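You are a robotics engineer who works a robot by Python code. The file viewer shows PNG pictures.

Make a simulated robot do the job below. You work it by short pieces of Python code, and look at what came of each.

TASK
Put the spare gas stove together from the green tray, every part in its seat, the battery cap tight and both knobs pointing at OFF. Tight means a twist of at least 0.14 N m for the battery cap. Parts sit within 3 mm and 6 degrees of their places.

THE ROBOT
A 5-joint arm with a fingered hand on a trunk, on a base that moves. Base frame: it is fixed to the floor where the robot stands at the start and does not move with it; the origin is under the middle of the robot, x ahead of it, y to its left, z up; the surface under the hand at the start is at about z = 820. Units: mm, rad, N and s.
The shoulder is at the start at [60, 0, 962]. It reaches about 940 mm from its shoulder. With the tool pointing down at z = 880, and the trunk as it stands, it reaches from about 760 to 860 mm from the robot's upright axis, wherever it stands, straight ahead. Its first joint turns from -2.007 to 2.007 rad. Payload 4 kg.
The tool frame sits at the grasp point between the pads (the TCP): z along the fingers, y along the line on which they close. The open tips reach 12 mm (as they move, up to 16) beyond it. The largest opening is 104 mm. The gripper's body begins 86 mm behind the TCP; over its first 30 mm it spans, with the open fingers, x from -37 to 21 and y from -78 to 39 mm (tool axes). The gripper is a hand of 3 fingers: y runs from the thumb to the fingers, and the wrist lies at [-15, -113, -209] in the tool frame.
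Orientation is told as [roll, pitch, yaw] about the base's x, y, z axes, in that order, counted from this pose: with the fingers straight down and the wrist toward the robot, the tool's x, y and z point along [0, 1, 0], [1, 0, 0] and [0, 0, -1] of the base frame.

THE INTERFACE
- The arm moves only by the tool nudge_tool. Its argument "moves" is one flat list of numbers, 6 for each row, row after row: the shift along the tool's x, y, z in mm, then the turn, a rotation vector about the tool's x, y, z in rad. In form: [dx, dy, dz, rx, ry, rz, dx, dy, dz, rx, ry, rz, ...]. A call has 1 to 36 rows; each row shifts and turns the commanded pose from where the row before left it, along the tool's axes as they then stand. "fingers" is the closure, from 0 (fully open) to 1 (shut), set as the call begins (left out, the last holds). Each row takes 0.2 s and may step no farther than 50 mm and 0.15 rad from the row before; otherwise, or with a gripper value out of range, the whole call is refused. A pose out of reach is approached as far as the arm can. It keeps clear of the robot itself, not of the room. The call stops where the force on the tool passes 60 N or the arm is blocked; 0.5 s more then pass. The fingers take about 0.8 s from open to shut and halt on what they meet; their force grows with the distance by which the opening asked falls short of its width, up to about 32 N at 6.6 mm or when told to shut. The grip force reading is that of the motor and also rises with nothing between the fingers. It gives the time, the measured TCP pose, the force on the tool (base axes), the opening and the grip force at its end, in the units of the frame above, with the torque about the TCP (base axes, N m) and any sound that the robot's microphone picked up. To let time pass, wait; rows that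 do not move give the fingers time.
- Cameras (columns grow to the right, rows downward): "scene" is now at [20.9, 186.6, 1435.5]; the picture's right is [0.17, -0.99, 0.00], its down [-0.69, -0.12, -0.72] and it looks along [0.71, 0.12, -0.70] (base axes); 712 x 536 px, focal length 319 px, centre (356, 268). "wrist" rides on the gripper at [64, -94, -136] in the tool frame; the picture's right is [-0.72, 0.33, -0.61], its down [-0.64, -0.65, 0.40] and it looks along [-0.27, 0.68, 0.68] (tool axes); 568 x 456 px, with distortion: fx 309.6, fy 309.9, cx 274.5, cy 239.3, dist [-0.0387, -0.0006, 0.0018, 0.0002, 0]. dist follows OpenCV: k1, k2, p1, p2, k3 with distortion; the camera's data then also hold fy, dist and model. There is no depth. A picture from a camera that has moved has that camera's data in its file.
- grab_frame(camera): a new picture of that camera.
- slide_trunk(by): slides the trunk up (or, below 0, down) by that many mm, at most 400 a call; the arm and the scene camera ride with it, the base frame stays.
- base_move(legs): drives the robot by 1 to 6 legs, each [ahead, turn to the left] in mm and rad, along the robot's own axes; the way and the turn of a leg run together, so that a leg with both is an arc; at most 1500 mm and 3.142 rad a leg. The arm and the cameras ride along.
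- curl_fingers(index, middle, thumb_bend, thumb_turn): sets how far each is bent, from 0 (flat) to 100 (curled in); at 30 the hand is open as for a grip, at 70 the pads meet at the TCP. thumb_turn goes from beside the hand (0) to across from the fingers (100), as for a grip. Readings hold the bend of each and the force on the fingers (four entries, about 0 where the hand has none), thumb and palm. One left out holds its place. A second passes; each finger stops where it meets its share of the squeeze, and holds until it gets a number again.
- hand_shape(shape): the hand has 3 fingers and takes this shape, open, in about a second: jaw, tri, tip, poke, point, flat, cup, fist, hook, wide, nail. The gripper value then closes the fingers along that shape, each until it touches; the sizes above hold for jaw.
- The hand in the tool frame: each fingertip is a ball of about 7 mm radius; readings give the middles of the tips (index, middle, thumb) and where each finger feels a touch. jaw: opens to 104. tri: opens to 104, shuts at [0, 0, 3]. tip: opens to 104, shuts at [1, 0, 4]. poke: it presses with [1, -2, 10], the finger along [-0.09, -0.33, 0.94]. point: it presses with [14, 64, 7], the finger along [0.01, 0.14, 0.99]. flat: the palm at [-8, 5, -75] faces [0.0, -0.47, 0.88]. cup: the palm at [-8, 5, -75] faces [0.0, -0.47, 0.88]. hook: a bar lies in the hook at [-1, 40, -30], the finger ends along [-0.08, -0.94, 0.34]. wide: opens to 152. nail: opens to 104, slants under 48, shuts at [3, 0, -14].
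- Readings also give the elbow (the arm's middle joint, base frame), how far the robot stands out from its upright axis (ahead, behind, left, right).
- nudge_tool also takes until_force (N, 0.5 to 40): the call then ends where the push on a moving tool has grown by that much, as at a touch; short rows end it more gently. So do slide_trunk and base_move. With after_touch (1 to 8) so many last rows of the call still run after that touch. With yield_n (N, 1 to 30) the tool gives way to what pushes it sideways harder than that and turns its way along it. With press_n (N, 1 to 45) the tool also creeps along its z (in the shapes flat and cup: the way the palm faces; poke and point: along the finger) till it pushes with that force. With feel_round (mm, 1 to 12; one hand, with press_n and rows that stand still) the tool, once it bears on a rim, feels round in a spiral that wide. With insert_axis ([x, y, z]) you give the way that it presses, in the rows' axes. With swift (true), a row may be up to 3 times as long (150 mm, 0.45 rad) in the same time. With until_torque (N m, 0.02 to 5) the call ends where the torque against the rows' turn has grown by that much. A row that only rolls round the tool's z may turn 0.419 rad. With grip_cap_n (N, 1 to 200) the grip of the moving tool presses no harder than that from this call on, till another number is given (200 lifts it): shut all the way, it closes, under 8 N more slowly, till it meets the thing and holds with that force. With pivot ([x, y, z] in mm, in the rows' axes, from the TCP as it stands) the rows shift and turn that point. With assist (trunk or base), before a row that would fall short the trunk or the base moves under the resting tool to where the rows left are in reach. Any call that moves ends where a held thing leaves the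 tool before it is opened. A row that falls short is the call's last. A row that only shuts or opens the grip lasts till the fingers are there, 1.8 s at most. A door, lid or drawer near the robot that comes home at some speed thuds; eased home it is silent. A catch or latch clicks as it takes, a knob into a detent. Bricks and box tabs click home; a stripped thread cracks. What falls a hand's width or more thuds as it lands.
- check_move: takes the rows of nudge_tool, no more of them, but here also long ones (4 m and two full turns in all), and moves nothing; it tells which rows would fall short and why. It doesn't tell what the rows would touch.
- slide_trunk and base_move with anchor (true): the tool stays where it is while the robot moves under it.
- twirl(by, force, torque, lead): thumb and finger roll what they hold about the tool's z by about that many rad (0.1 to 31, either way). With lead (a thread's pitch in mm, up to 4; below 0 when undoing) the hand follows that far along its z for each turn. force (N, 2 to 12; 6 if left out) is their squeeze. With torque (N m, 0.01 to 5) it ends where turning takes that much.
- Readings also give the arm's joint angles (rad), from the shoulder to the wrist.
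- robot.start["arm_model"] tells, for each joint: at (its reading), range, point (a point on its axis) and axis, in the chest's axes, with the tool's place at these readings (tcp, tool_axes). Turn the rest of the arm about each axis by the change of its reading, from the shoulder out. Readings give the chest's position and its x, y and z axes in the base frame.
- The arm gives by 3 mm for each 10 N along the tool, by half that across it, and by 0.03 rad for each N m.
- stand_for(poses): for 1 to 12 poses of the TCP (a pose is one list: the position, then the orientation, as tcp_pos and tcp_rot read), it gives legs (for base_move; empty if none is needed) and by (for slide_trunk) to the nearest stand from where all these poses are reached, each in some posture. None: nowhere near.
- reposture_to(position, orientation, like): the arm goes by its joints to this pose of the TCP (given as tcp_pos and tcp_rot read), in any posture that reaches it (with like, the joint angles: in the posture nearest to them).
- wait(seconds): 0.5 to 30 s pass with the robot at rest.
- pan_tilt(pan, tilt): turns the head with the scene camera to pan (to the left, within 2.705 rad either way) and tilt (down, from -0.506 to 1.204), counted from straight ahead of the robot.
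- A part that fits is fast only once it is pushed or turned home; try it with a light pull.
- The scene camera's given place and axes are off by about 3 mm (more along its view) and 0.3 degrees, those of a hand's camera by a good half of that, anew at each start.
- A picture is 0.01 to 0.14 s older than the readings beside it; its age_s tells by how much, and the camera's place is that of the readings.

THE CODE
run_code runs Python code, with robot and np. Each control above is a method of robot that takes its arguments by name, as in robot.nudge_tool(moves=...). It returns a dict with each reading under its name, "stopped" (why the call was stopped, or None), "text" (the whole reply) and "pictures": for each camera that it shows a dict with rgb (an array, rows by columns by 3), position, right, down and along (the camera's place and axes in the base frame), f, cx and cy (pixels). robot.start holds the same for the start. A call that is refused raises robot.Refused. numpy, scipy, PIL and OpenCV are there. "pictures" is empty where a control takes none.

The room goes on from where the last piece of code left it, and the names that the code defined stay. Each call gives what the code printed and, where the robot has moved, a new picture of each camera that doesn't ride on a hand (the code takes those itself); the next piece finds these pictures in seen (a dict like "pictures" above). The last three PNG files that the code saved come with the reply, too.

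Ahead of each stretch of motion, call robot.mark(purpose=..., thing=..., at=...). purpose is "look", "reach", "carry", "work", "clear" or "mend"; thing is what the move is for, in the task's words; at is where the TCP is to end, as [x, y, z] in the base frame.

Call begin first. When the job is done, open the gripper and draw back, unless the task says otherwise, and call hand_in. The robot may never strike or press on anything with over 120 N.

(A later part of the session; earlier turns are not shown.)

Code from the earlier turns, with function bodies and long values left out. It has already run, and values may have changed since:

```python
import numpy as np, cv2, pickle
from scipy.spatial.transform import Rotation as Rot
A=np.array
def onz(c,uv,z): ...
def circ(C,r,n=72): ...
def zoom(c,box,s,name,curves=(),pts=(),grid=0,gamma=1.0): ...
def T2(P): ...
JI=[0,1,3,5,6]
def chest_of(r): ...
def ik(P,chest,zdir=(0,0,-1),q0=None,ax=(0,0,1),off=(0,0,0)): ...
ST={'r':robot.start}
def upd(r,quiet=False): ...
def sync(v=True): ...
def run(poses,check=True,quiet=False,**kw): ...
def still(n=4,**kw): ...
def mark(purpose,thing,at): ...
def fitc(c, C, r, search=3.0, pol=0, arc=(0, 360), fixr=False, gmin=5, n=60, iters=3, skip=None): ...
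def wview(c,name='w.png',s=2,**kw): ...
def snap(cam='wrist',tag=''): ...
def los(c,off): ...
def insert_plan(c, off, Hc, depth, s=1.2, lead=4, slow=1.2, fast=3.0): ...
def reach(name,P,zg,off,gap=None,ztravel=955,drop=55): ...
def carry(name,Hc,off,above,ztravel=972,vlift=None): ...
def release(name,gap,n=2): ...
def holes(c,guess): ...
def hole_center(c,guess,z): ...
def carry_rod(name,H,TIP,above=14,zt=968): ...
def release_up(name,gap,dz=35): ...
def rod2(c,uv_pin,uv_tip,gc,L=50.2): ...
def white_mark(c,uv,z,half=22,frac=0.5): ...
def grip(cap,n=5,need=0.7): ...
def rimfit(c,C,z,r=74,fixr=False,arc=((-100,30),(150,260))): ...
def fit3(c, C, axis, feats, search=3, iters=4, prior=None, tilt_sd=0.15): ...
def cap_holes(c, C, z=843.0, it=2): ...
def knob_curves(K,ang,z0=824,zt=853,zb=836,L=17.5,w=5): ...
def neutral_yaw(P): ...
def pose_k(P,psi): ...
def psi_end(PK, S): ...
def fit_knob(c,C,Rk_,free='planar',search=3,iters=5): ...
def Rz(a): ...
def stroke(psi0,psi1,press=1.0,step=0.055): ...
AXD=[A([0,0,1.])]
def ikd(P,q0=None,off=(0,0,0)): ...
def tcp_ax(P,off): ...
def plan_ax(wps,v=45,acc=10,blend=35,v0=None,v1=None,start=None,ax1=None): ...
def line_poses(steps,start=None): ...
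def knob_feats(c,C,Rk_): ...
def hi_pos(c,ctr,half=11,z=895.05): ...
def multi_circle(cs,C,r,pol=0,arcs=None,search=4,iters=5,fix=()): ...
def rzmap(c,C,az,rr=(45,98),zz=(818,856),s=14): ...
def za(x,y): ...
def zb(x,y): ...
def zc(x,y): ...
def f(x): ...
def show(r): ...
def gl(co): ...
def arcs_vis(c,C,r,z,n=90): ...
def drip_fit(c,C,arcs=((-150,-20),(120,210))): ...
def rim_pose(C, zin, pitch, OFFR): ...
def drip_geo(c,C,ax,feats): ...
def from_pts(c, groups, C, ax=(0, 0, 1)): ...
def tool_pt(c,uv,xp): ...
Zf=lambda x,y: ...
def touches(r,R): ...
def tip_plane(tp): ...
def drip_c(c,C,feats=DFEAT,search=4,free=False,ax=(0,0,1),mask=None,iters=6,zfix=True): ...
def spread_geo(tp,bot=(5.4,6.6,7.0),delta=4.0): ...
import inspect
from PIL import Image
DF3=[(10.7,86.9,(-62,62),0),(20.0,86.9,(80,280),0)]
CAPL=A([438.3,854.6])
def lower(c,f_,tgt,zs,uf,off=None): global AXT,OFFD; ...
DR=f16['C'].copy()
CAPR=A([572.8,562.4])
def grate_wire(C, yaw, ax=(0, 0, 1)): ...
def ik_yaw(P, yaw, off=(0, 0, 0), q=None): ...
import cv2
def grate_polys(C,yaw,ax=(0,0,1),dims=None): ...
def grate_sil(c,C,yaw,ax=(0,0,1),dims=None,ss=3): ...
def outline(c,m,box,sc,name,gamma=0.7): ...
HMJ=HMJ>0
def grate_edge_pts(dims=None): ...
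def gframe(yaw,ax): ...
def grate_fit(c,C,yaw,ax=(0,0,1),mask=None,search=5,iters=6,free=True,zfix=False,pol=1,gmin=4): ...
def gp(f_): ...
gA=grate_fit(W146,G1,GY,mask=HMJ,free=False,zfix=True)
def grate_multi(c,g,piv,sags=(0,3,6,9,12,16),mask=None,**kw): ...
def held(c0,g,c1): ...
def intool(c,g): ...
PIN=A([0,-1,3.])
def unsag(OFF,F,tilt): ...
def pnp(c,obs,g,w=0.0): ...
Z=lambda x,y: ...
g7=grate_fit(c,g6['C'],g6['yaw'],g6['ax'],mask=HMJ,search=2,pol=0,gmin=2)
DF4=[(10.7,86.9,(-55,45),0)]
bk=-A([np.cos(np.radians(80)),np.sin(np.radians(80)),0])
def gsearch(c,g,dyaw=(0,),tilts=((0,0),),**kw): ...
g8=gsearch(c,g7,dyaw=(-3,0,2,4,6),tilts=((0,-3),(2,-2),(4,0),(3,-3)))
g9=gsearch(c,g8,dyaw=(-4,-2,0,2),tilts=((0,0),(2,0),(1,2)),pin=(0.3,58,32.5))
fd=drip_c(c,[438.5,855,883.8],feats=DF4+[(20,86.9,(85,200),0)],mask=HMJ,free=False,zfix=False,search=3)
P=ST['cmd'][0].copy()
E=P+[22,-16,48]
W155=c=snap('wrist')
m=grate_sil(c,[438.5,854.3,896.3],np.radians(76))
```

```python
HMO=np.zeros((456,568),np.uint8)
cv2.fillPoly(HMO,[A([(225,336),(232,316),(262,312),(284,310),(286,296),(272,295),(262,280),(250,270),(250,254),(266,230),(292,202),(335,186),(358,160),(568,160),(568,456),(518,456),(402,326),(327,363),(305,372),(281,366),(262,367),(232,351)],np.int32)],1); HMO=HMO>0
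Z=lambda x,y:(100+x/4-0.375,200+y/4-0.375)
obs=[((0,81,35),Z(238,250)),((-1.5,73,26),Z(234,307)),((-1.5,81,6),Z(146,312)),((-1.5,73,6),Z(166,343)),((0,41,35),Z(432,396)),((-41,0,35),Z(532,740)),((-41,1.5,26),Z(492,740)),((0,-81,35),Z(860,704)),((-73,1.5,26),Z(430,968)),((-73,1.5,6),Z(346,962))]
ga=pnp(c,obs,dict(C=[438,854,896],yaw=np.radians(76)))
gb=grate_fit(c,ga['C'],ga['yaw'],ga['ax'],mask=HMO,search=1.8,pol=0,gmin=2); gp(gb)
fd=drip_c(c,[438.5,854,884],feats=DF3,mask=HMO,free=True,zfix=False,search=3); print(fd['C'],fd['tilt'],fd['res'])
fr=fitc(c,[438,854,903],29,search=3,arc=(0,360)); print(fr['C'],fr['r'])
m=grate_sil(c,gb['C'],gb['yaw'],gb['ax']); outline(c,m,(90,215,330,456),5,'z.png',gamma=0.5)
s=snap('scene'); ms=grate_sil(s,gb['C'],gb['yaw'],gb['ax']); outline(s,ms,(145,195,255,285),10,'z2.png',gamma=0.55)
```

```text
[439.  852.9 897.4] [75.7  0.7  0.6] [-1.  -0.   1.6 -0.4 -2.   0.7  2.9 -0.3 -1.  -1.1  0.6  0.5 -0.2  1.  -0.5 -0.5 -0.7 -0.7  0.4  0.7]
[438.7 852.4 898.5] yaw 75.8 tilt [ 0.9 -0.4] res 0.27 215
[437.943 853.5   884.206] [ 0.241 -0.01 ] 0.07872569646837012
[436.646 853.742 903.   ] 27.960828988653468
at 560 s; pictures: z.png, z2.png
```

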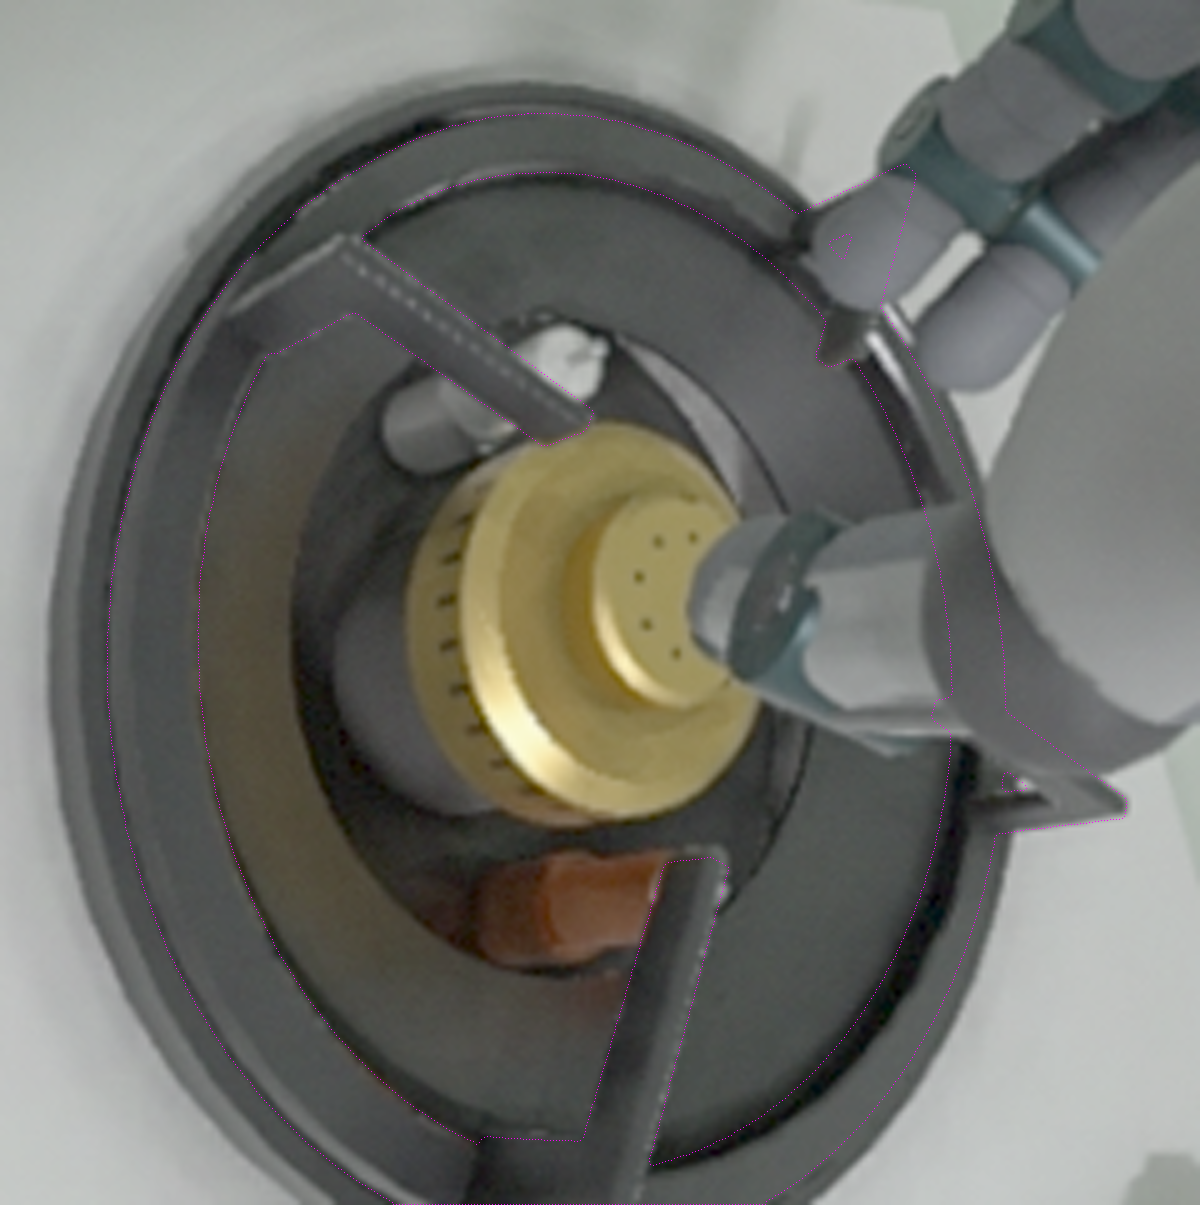

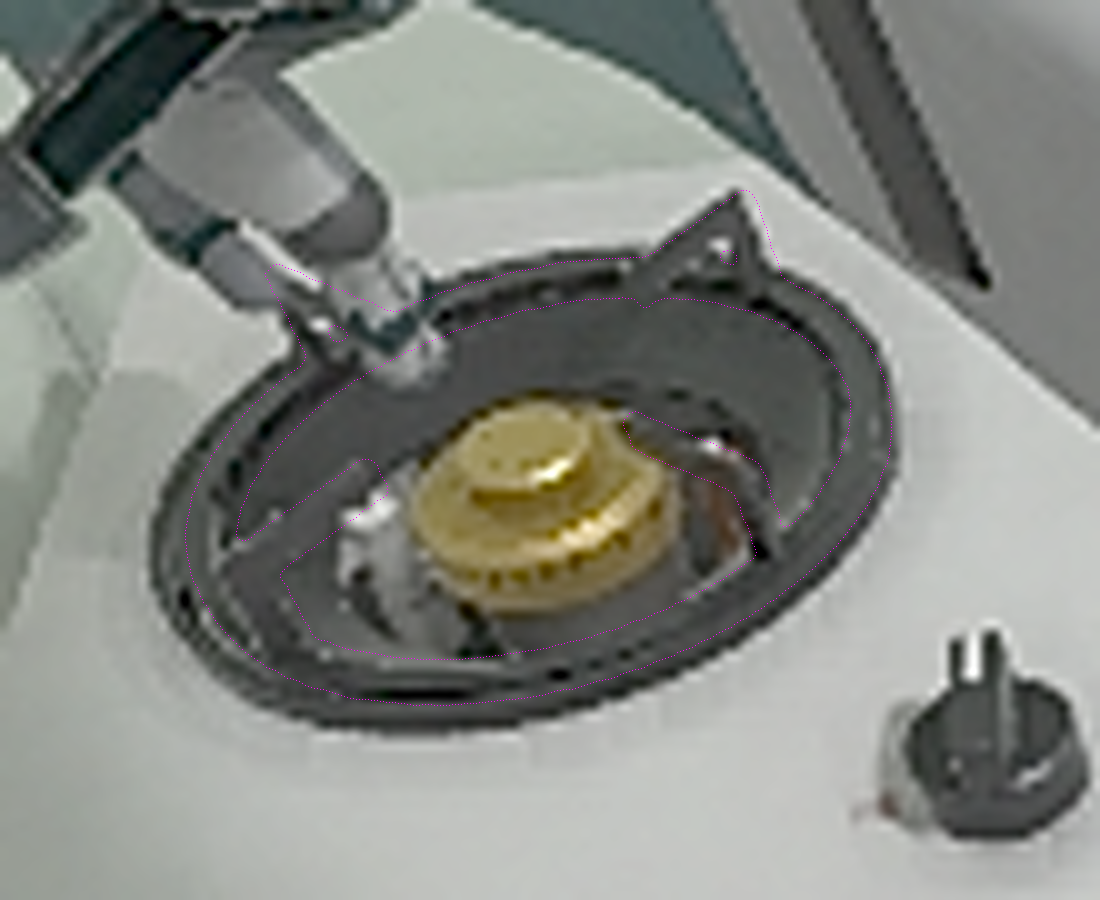

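```python
s=snap('scene'); Image.fromarray((255*(s['rgb'][300:536,230:620]/255.)**0.6).astype(np.uint8)).resize((1560,944),Image.LANCZOS).save('z.png')
r=ST['r']; print(r['robot x, y, heading'],r['stands out'],r['chest position'])
bx,by,bh=r['robot x, y, heading']; Bm=A([[np.cos(bh),np.sin(bh)],[-np.sin(bh),np.cos(bh)]])
px=A([(293,520),(291,505),(297,490),(320,472),(360,447),(400,428),(490,480),(510,505),(523,522),(515,535)],float)
for z in (150,250,330):
    Q=onz(s,px,z); print(z,np.round((Q[:,:2]-[bx,by])@Bm.T).tolist())
print(T2([bx,by,0]),np.degrees(bh)-25.36)
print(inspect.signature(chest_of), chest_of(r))
```

```text
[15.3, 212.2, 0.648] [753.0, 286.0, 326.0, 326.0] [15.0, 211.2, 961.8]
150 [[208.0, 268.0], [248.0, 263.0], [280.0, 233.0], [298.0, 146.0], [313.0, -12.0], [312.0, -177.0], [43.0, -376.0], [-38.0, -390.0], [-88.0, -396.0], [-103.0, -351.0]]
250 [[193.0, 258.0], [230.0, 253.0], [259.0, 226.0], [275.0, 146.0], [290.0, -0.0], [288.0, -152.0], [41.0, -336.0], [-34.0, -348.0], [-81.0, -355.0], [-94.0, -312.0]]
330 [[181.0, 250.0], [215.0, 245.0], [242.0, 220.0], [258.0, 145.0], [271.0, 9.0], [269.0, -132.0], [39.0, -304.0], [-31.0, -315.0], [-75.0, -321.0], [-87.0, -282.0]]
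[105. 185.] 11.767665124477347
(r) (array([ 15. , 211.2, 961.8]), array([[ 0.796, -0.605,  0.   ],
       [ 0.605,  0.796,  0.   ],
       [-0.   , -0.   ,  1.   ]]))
at 560 s; pictures: z.png
```

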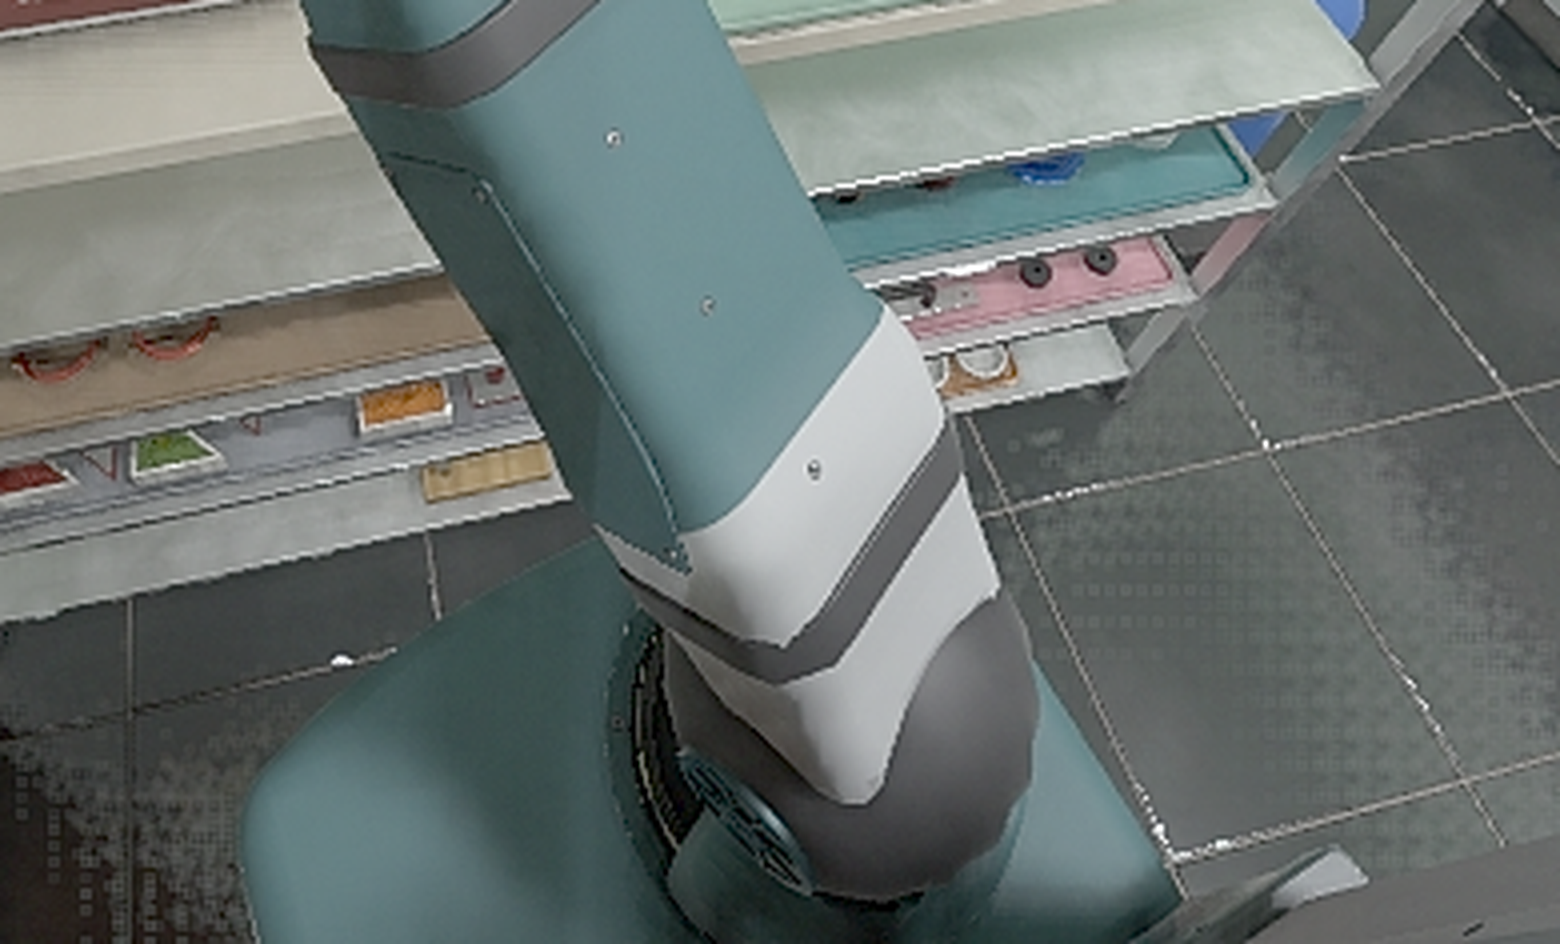

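```python
def ik_yaw(P,yaw,off=(0,0,0),q=None,ch=None,ay=0.0):
    from scipy.optimize import brentq
    ch=ch or chest_of(ST['r']); q0=A(ST['r']['joint angles'])[JI] if q is None else q
    def sol(a): axx=A([np.sin(a),ay,np.cos(a)]); axx/=np.linalg.norm(axx); return (axx,)+tuple(ik(P,ch,(0,0,-1),q0,ax=axx,off=off))
    def f_(a): R_=sol(a)[2]; return (np.arctan2(R_[1,1],R_[0,1])-yaw+np.pi)%(2*np.pi)-np.pi
    axx,q_,R_,e=sol(brentq(f_,-0.45,0.45)); return axx,R_,e,q_
G1=gA['C'].copy(); GY1=gA['yaw']
for hT,d in ((-65,80),(-68,85),(-72,95)):
    h=np.radians(hT+25.36); B=A([bx,by])+d*A([np.cos(h),np.sin(h)]); ch=(A([B[0],B[1],961.8]),Rot.from_rotvec([0,0,h]).as_matrix())
    PG=A([G1[0],G1[1],855])+58*A([np.cos(GY1+np.pi/2),np.sin(GY1+np.pi/2),0])
    a1,R1,e1,q1=ik_yaw(PG,GY1+np.radians(3),ch=ch,q=A([-0.6,0.9,0.7,0.9,0.]))
    y=np.radians(69.74-3); PP=A([CAPR[0],CAPR[1],928])+58*A([np.cos(y+np.pi/2),np.sin(y+np.pi/2),0])
    a2,R2,e2,q2=ik_yaw(PP,y,ch=ch,q=A([-1.5,0.6,1.3,0.5,0.]),ay=-0.08)
    e3=ik(PG+[0,0,130],ch,(0,0,-1),q1,ax=(0,0,1))[2]
    print(hT,d,T2([*B,0]),'pick tilt',round(np.degrees(np.arcsin(a1[0])),1),round(e1,2),np.round(q1,2),'| place tilt',round(np.degrees(np.arcsin(a2[0])),1),round(e2,2),np.round(q2,2),round(e3,2))
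```

```text
-65 80 [139. 113.] pick tilt -9.6 0.0 [-0.6   1.05  0.74  0.69  0.27] | place tilt 15.0 0.0 [-1.55  0.34  1.76  0.28 -0.38] 12.5
-68 85 [137. 106.] pick tilt -10.1 0.0 [-0.67  1.05  0.74  0.68  0.29] | place tilt 14.6 0.0 [-1.61  0.36  1.73  0.29 -0.37] 13.01
-72 95 [134.  95.] pick tilt -10.9 0.0 [-0.75  1.04  0.76  0.67  0.31] | place tilt 13.9 0.0 [-1.7   0.39  1.68  0.31 -0.36] 12.79
at 560 s; pictures: none, as the robot has not moved
```

```python
mark('reach','pan support',PG+[0,0,3])
r=robot.base_move(legs=[[0,float(np.radians(-76.8))],[80,0]]); upd(r); sync()
r=robot.pan_tilt(pan=1.15,tilt=0.8); upd(r); sync()
print(r['robot x, y, heading'],T2([*r['robot x, y, heading'][:2],0]),np.degrees(r['robot x, y, heading'][2])-25.36,ST['cmd'][0],T2(ST['cmd'][0]))
s=snap('scene'); Image.fromarray(s['rgb']).resize((1424,1072),Image.LANCZOS).save('s.png')
W156=c=snap('wrist'); wview(c,gamma=0.7,curves=grate_wire(G1,GY1))
```

```text
time=564.4 | tcp_pos=[786.9, -72.5, 982.9] | tcp_rot=[-0.141, -0.091, -0.133] | contact_force=[-0.3, 1.0, -0.3] | wrist_torque=[-0.06, -0.02, 0.04] | finger_gap=29.7 | grasp_force=0.0 | finger forces=[0.0, 0.0, 0.1, 0.0, 0.0, 0.0] | stopped: None
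    {'fingertips': [[6.0, 22.3, 3.9], [-11.1, 21.1, 4.3], [0.2, -23.5, 3.1]], 'bend': [59.0, 58.0, 59.0, 100.0]}
   aim [787.79 -73.81 982.03] [-0.14  -0.09  -0.133]  meas-aim [-0.89  1.31  0.87]  aim-tracked [ 383.3  -925.77    0.65]
time=566.5 | tcp_pos=[788.0, -74.0, 981.1] | tcp_rot=[-0.138, -0.09, -0.134] | contact_force=[0.5, 0.7, 0.5] | wrist_torque=[-0.03, 0.01, 0.0] | finger_gap=29.7 | grasp_force=0.1 | finger forces=[0.0, 0.0, 0.0, 0.0, 0.0, 0.1] | stopped: None
    {'fingertips': [[6.0, 22.3, 3.9], [-11.1, 21.1, 4.3], [0.2, -23.5, 3.1]], 'bend': [59.0, 58.0, 59.0, 100.0]}
   aim [787.69 -73.75 981.98] [-0.14  -0.09  -0.134]  meas-aim [ 0.31 -0.25 -0.88]  aim-tracked [-0.1   0.05 -0.05]
[79.5, 163.6, -0.694] [142. 114.] -65.12327098207913 [787.692 -73.754 981.979] [ 680. -404.]
at 566 s; pictures: scene, s.png, w.png
```

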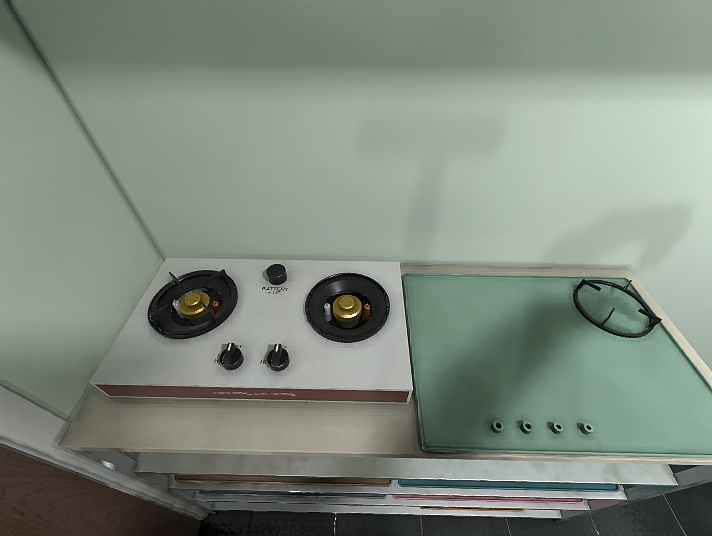

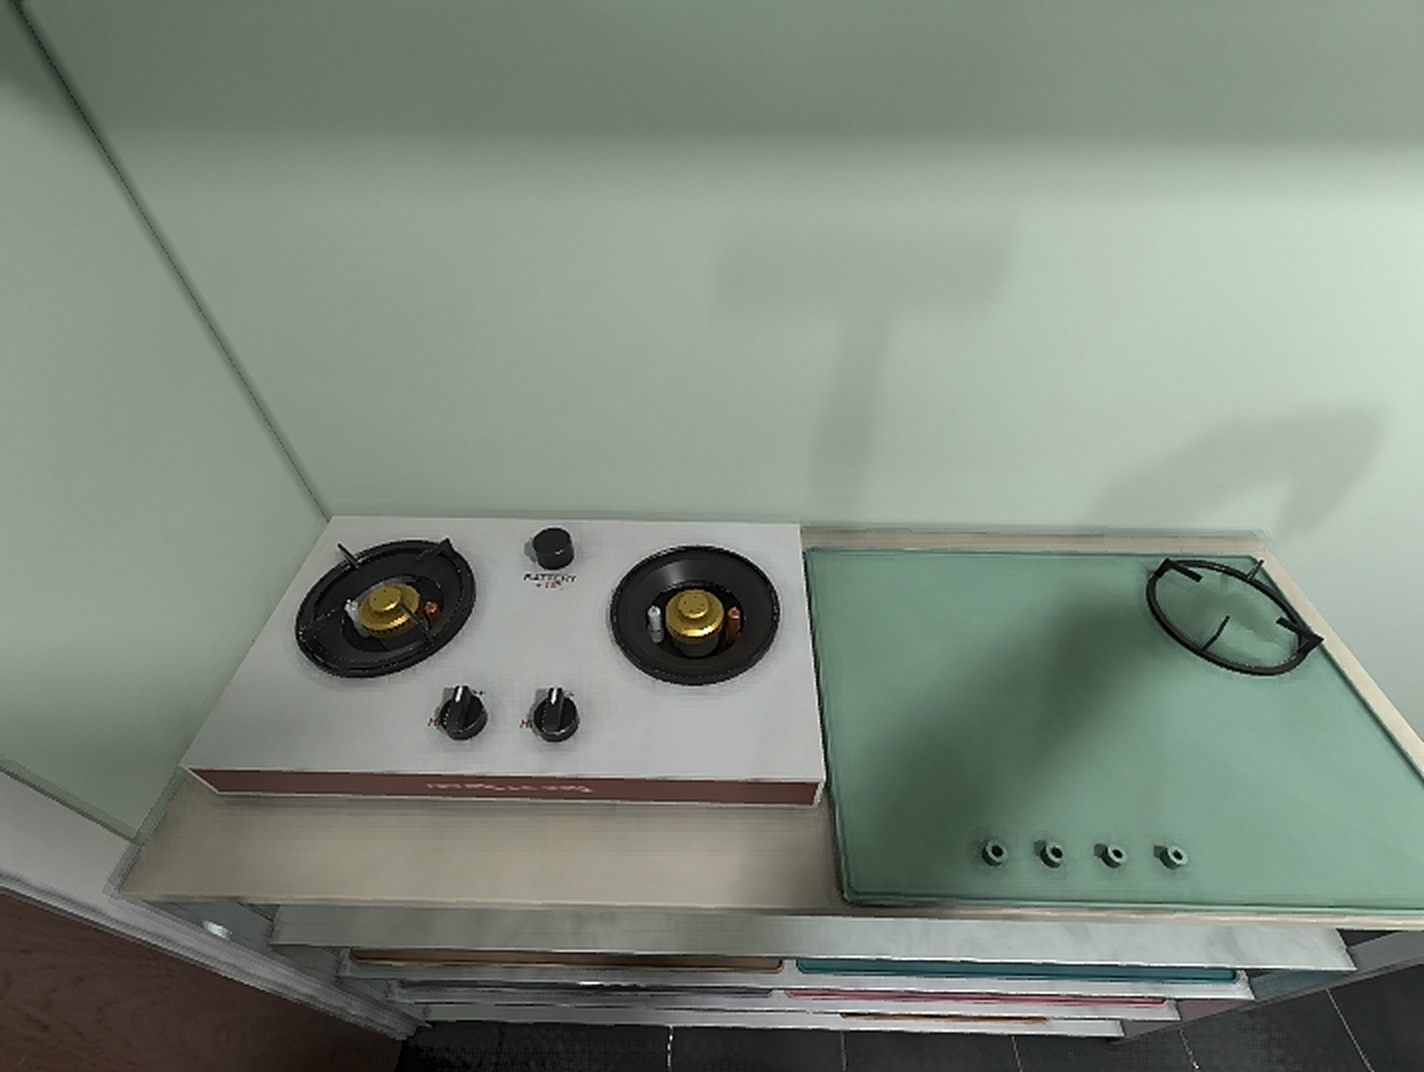

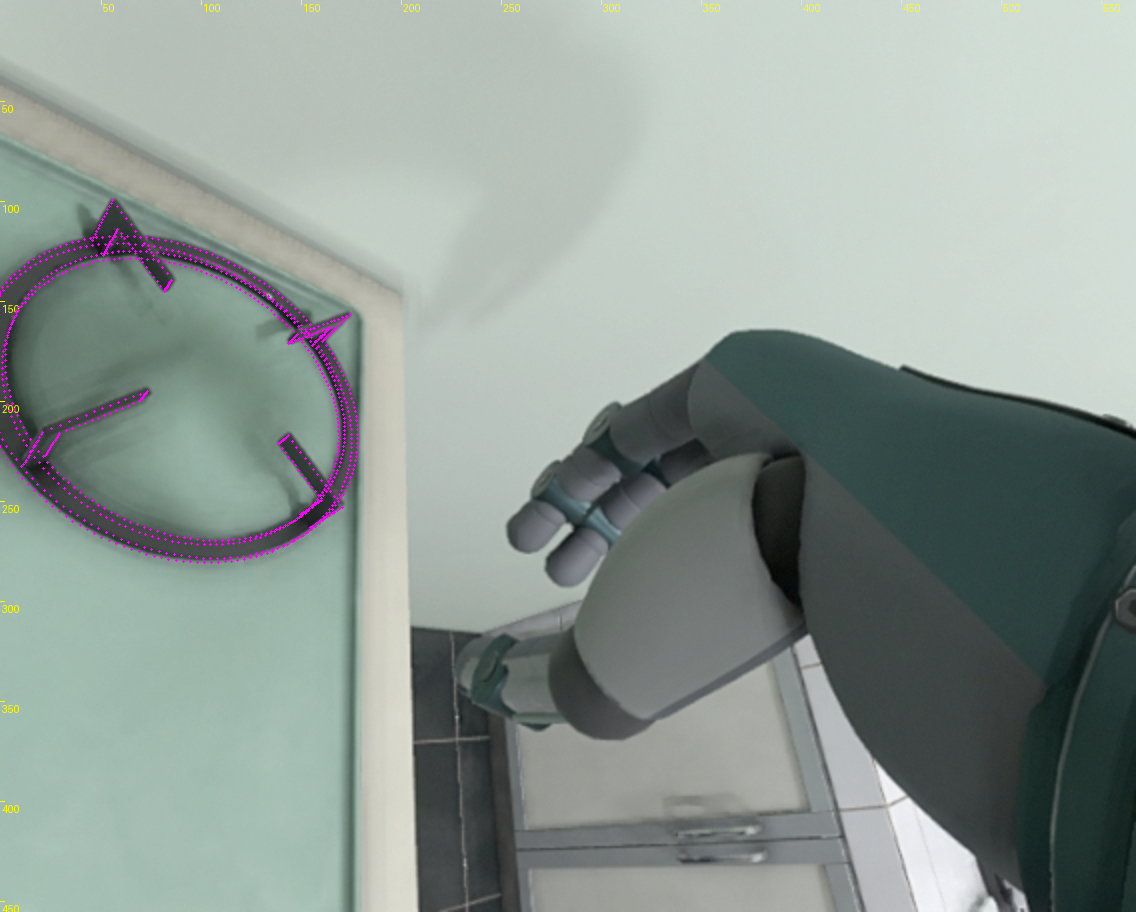

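```python
ims=[snap('scene')['rgb'].astype(float) for _ in range(8)]
sm=dict(s); sm['rgb']=np.mean(ims,0).astype(np.uint8)
zoom(sm,(135,250,415,385),5,'z.png',gamma=0.7)
zoom(sm,(295,262,400,352),10,'z2.png',gamma=0.7,curves=[circ([*CAPR,909],14.5),circ([DR[0],DR[1],905],87)])
gB=grate_fit(c,G1,GY1,mask=HMO,free=False,zfix=True); gp(gB)
print(T2(gB['C']))
# the green tray's rim near the support
for u in ((180,158),(179,300),(178,440),(100,118),(20,80)): print(T2(onz(c,A([u],float),827)[0]),end=' ')
```

```text
[890.7  22.7 826.6] yaw -20.3 tilt [-0.7 -0. ] res 0.25 344
[ 815. -361.]
Traceback (most recent call last):
  File "code222", line 8, in <module>
    for u in ((180,158),(179,300),(178,440),(100,118),(20,80)): print(T2(onz(c,A([u],float),827)[0]),end=' ')
                                                                      ~~^^^^^^^^^^^^^^^^^^^^^^^^^^^^
  File "code3", line 5, in T2
    def T2(P): P=A(P); return np.round([P[0]*np.cos(th)+P[1]*np.sin(th),-P[0]*np.sin(th)+P[1]*np.cos(th)])
                                        ~^^^
IndexError: too many indices for array: array is 0-dimensional, but 1 were indexed
at 566 s; pictures: z.png, z2.png
```

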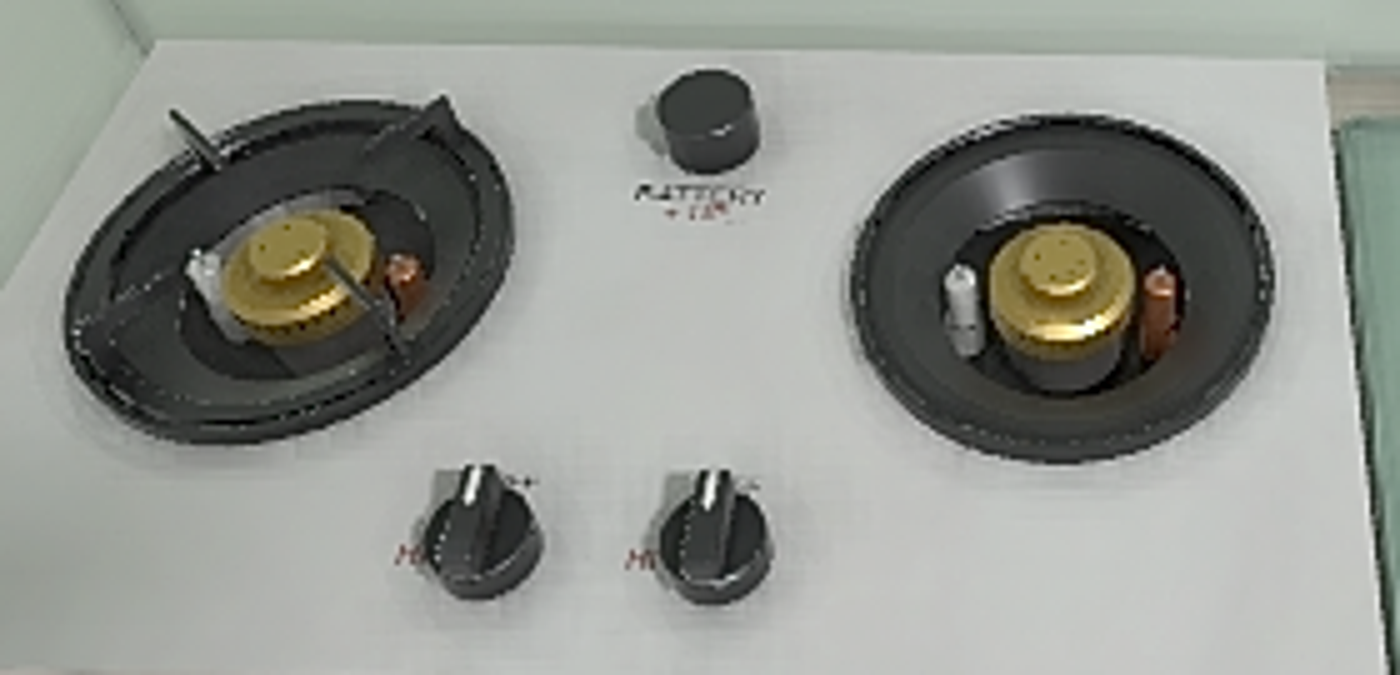

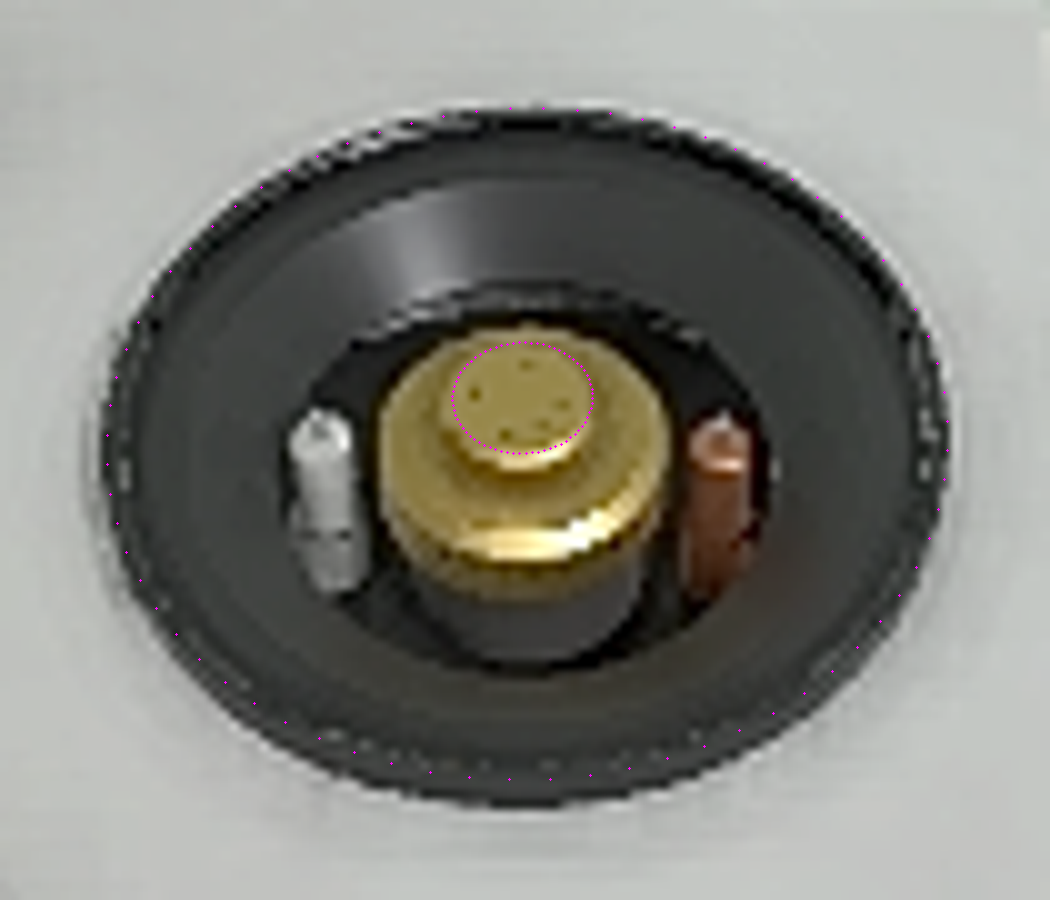

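```python
G1=gB['C'].copy(); GY1=gB['yaw']; bd=A([np.cos(GY1+np.pi/2),np.sin(GY1+np.pi/2),0])
PG=A([G1[0],G1[1],855.8])+57.5*bd
a=np.radians(-8.8); AXD[0]=A([np.sin(a),0,np.cos(a)])
G,RG=tcp_ax(PG,PIN); print(G,np.degrees(np.arctan2(RG[1,1],RG[0,1])))
H=G+[-2,0,25]
poses=plan_ax([H+[-16,-14,26],H],v=36,acc=9,blend=30)
r=run(poses,fingers=0.78)
r=still(2)
W157=c=snap('wrist'); p,R=c['pose']
gC=grate_fit(c,G1,GY1,mask=HMO); gp(gC); print(c['dread'])
m=grate_sil(c,gC['C'],gC['yaw'],gC['ax']); outline(c,m,(130,200,420,456),4,'z.png')
```

```text
[911.452  75.956 858.765] -16.557139990744368
time=569.0 | tcp_pos=[909.0, 75.5, 882.6] | tcp_rot=[0.151, 0.001, -0.287] | contact_force=[-0.2, -0.7, 0.1] | wrist_torque=[-0.02, 0.0, 0.01] | finger_gap=33.2 | grasp_force=0.1 | finger forces=[0.0, 0.0, 0.1, 0.1, 0.1, 0.0] | stopped: None
    {'fingertips': [[5.6, 23.8, 4.1], [-10.6, 24.4, 3.2], [-0.1, -25.4, 2.4]], 'bend': [57.0, 57.0, 58.0, 100.0]}
time=569.4 | tcp_pos=[909.0, 75.4, 882.9] | tcp_rot=[0.151, -0.001, -0.287] | contact_force=[-0.1, 0.2, -0.6] | wrist_torque=[0.01, 0.05, -0.03] | finger_gap=33.2 | grasp_force=0.1 | finger forces=[0.0, 0.0, 0.0, 0.0, 0.1, 0.1] | stopped: None
    {'mean force': [0.25, 0.0, 0.25], 'fingertips': [[5.6, 23.8, 4.1], [-10.6, 24.4, 3.2], [-0.1, -25.4, 2.4]], 'bend': [57.0, 57.0, 58.0, 100.0]}
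[892.2  23.9 826.7] yaw -20.4 tilt [-0.8 -0. ] res 0.24 140
[-0.852  0.762  0.032]
at 569 s; pictures: scene, z.png
```

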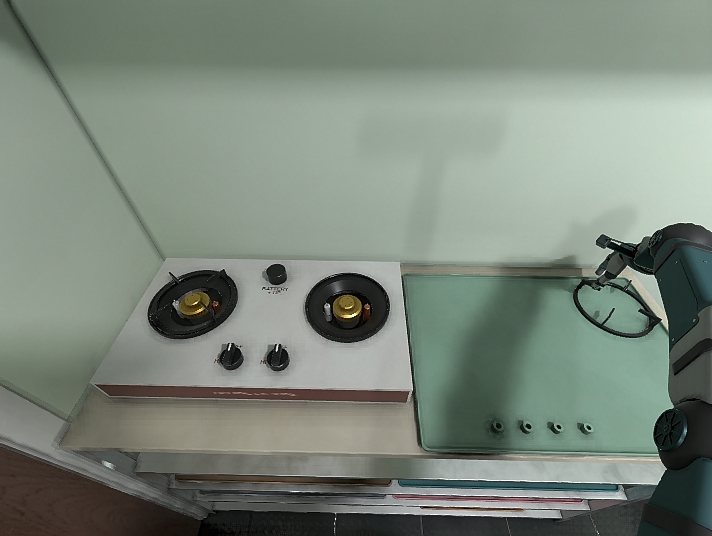

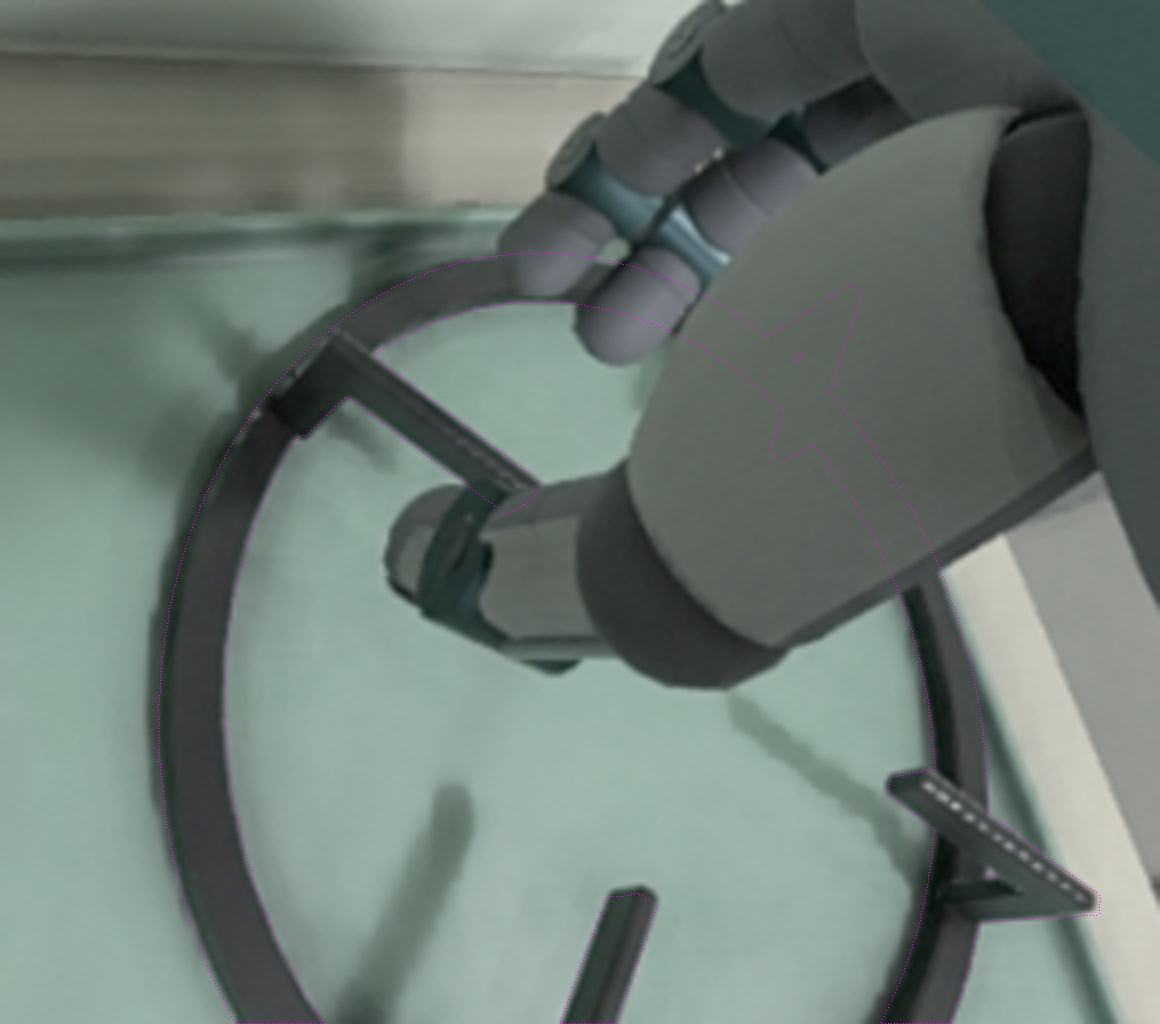

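```python
F=gframe(gC['yaw'],gC['ax']); PG=gC['C']+F@A([0,57.5,29.3]); print(PG)
Gp=ST['cmd'][0]+PG-(p+R@PIN)
r=run(line_poses([(Gp+[0,0,8],9),(Gp,4)]),fingers=0.88)
r=still(3,fingers=1.0,grip_cap_n=200)
W158=c=snap('wrist'); p,R=c['pose']
h0=grate_fit(c,gC['C'],gC['yaw'],mask=HMJ); gp(h0); intool(c,h0)
m=grate_sil(c,h0['C'],h0['yaw'],h0['ax']); outline(c,m,(140,205,420,456),4,'z.png')
```

```text
[911.768  77.77  856.312]
time=570.7 | tcp_pos=[912.4, 76.9, 859.5] | tcp_rot=[0.153, 0.001, -0.286] | contact_force=[0.9, 0.2, -0.6] | wrist_torque=[0.0, -0.02, 0.01] | finger_gap=19.8 | grasp_force=0.1 | finger forces=[0.0, 0.2, 0.1, 0.0, 0.0, 0.0] | stopped: None
    {'fingertips': [[6.9, 15.0, 3.3], [-11.0, 15.7, 3.0], [0.3, -12.8, 1.7]], 'bend': [65.0, 64.0, 63.0, 100.0]}
time=572.3 | tcp_pos=[912.3, 76.8, 859.4] | tcp_rot=[0.152, -0.001, -0.286] | contact_force=[0.6, 2.3, 0.5] | wrist_torque=[0.03, -0.05, 0.02] | finger_gap=0.4 | grasp_force=32.0 | finger forces=[19.6, 10.7, 0.1, 0.1, 31.0, 0.0] | stopped: None
    {'mean force': [-0.17, 0.55, 0.11], 'touch': [[6.4, 0.9, 3.8], [-14.4, 0.3, 3.3], [-0.8, -3.2, 2.4]], 'fingertips': [[5.8, 4.9, 4.0], [-13.8, 5.0, 3.1], [0.2, -6.7, 1.9]], 'bend': [70.0, 71.0, 69.0, 100.0]}
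[892.1  22.6 825.8] yaw -18.8 tilt [-0.4 -0. ] res 0.25 115
low 825.2 pinch [ 0.4 58.8 30.3] down [-0.15   0.007  0.989] off [-62.6  -3.7  24.2]
at 572 s; pictures: scene, z.png
```

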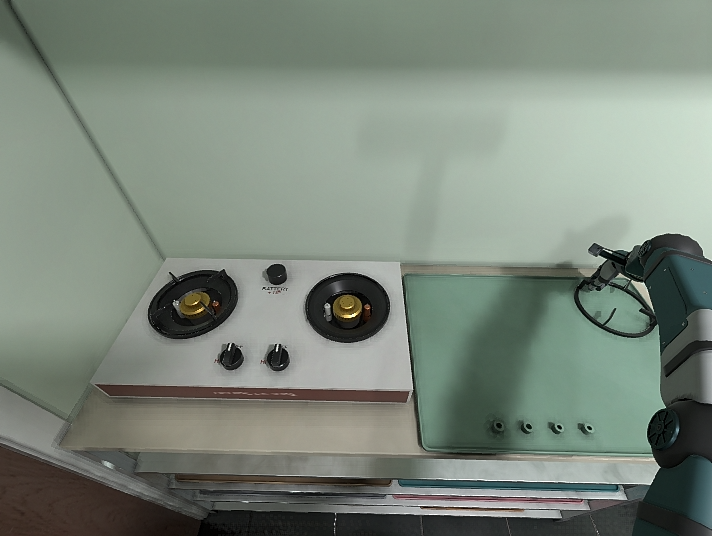

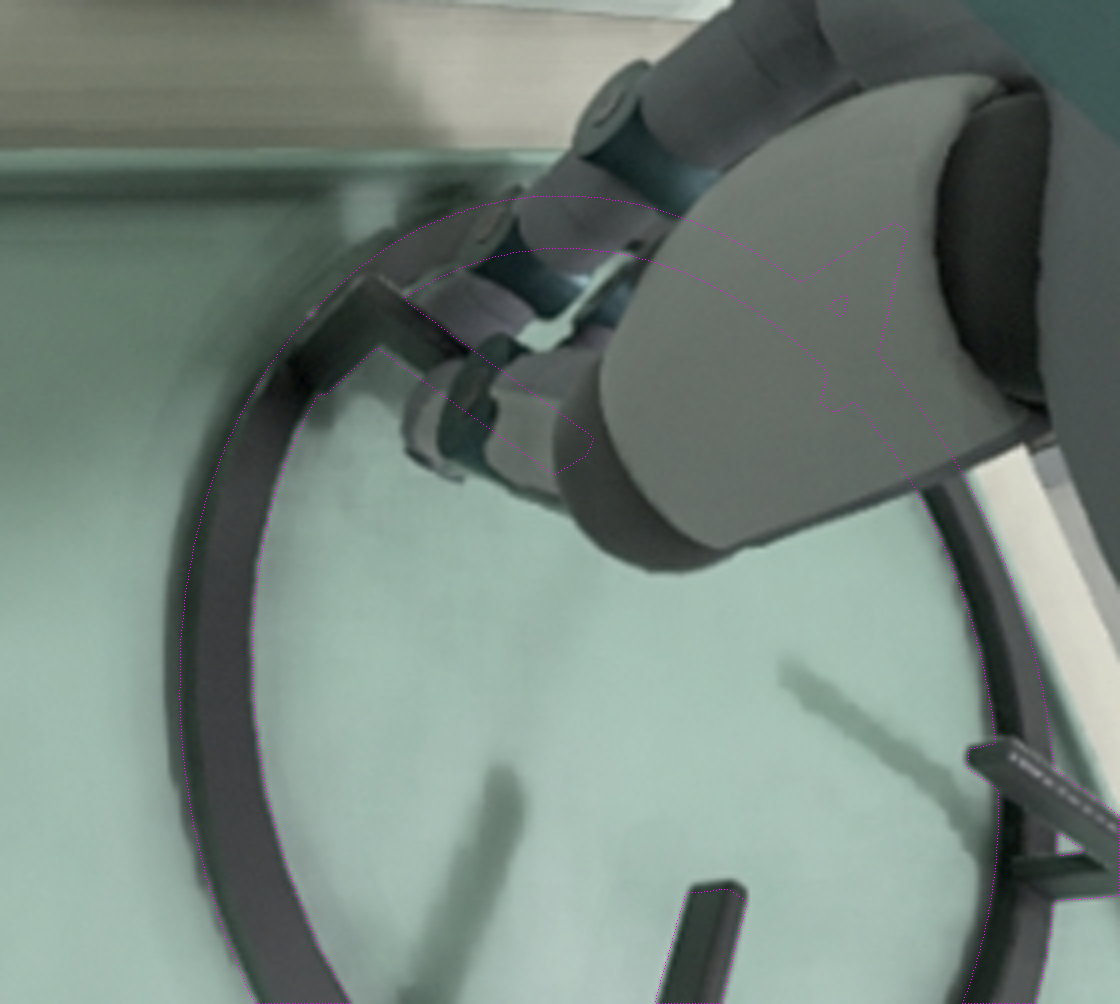

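```python
def sweep(P1,tilt1,ay1,n,ease=True):
    P0,R0_=ST['cmd']; a0=R0_.T@A([0,0,-1.]); a1=A([np.sin(np.radians(tilt1)),ay1,0]); a1[2]=np.sqrt(1-a1@a1); AXD[0]=a1
    q=A(ST['r']['joint angles'])[JI]; ch=chest_of(ST['r']); X0=P0+R0_@PIN; out=[]
    for f_ in np.linspace(0,1,n+1)[1:]:
        g=f_*f_*(3-2*f_)*0.6+0.4*f_ if ease else f_; a=a0*(1-g)+a1*g; X=X0*(1-g)+A(P1,float)*g
        q,R2,e=ik(X,ch,(0,0,-1),q,ax=a/np.linalg.norm(a),off=PIN); assert e<0.3,e; out.append((X-R2@PIN,R2))
    return out
X0=ST['cmd'][0]+ST['cmd'][1]@PIN
y=np.radians(67); mark('carry','pan support',A([CAPR[0],CAPR[1],931])+58*A([-np.sin(y),np.cos(y),0]))
r=run(sweep(X0+[-26,6,42],4.0,-0.04,11))
r=still(2)
W159=c=snap('wrist'); p,R=c['pose']
def gsearch2(c,g,sags=(0,),yaws=(0,),**kw):
    p,R=c['pose']; best=None; piv=p+R@PIN; kw=dict(dict(search=5,mask=HMJ),**kw)
    for sg in sags:
        for yw in yaws:
            Q=(Rot.from_rotvec([0,0,np.radians(yw)])*Rot.from_rotvec(np.radians(sg)*R[:,1])).as_matrix(); F=Q@gframe(g['yaw'],g['ax'])
            f_=grate_fit(c,piv+Q@(g['C']-piv),np.arctan2(F[1,0],F[0,0]),F[:,2],**kw); sc=f_['n']/(0.25+f_['res'])
            if best is None or sc>best[0]: best=(sc,f_)
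    return best[1]
h1=gsearch2(c,held(W158,h0,c),sags=(4,8,12,16,20),yaws=(-5,0,5,10)); gp(h1); OFFG,FG=intool(c,h1)
m=grate_sil(c,h1['C'],h1['yaw'],h1['ax']); outline(c,m,(140,205,420,456),4,'z.png')
```

```text
time=575.4 | tcp_pos=[886.9, 85.5, 901.1] | tcp_rot=[-0.068, -0.036, 0.024] | contact_force=[0.7, -0.1, -2.4] | wrist_torque=[0.12, -0.01, 0.0] | finger_gap=0.4 | grasp_force=32.1 | finger forces=[19.3, 10.5, 0.0, 0.0, 29.8, 0.1] | stopped: None
    {'touch': [[6.0, 0.5, 3.9], [-11.0, 0.9, 4.1], [-0.4, -2.9, 3.4]], 'fingertips': [[5.8, 4.9, 4.0], [-11.1, 4.4, 4.8], [0.2, -6.7, 1.9]], 'bend': [70.0, 70.0, 69.0, 100.0]}
time=575.9 | tcp_pos=[886.9, 85.5, 901.2] | tcp_rot=[-0.068, -0.036, 0.024] | contact_force=[-0.1, 0.2, -1.9] | wrist_torque=[0.11, 0.04, -0.02] | finger_gap=0.4 | grasp_force=31.5 | finger forces=[19.5, 10.5, 0.1, 0.1, 29.8, 0.0] | stopped: None
    {'mean force': [0.06, -0.66, -1.63], 'touch': [[6.1, 0.4, 4.6], [-10.7, 1.3, 3.5], [0.3, -3.1, 2.8]], 'fingertips': [[5.8, 4.9, 4.0], [-11.1, 4.4, 4.8], [0.2, -6.7, 1.9]], 'bend': [70.0, 70.0, 69.0, 100.0]}
[884.5  25.3 868.8] yaw 0.8 tilt [3.6 1.3] res 0.26 166
low 863.4 pinch [-0.  58.5 30.8] down [ 0.049 -0.1    0.994] off [-56.9  -4.6  36.4]
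at 576 s; pictures: scene, z.png
```

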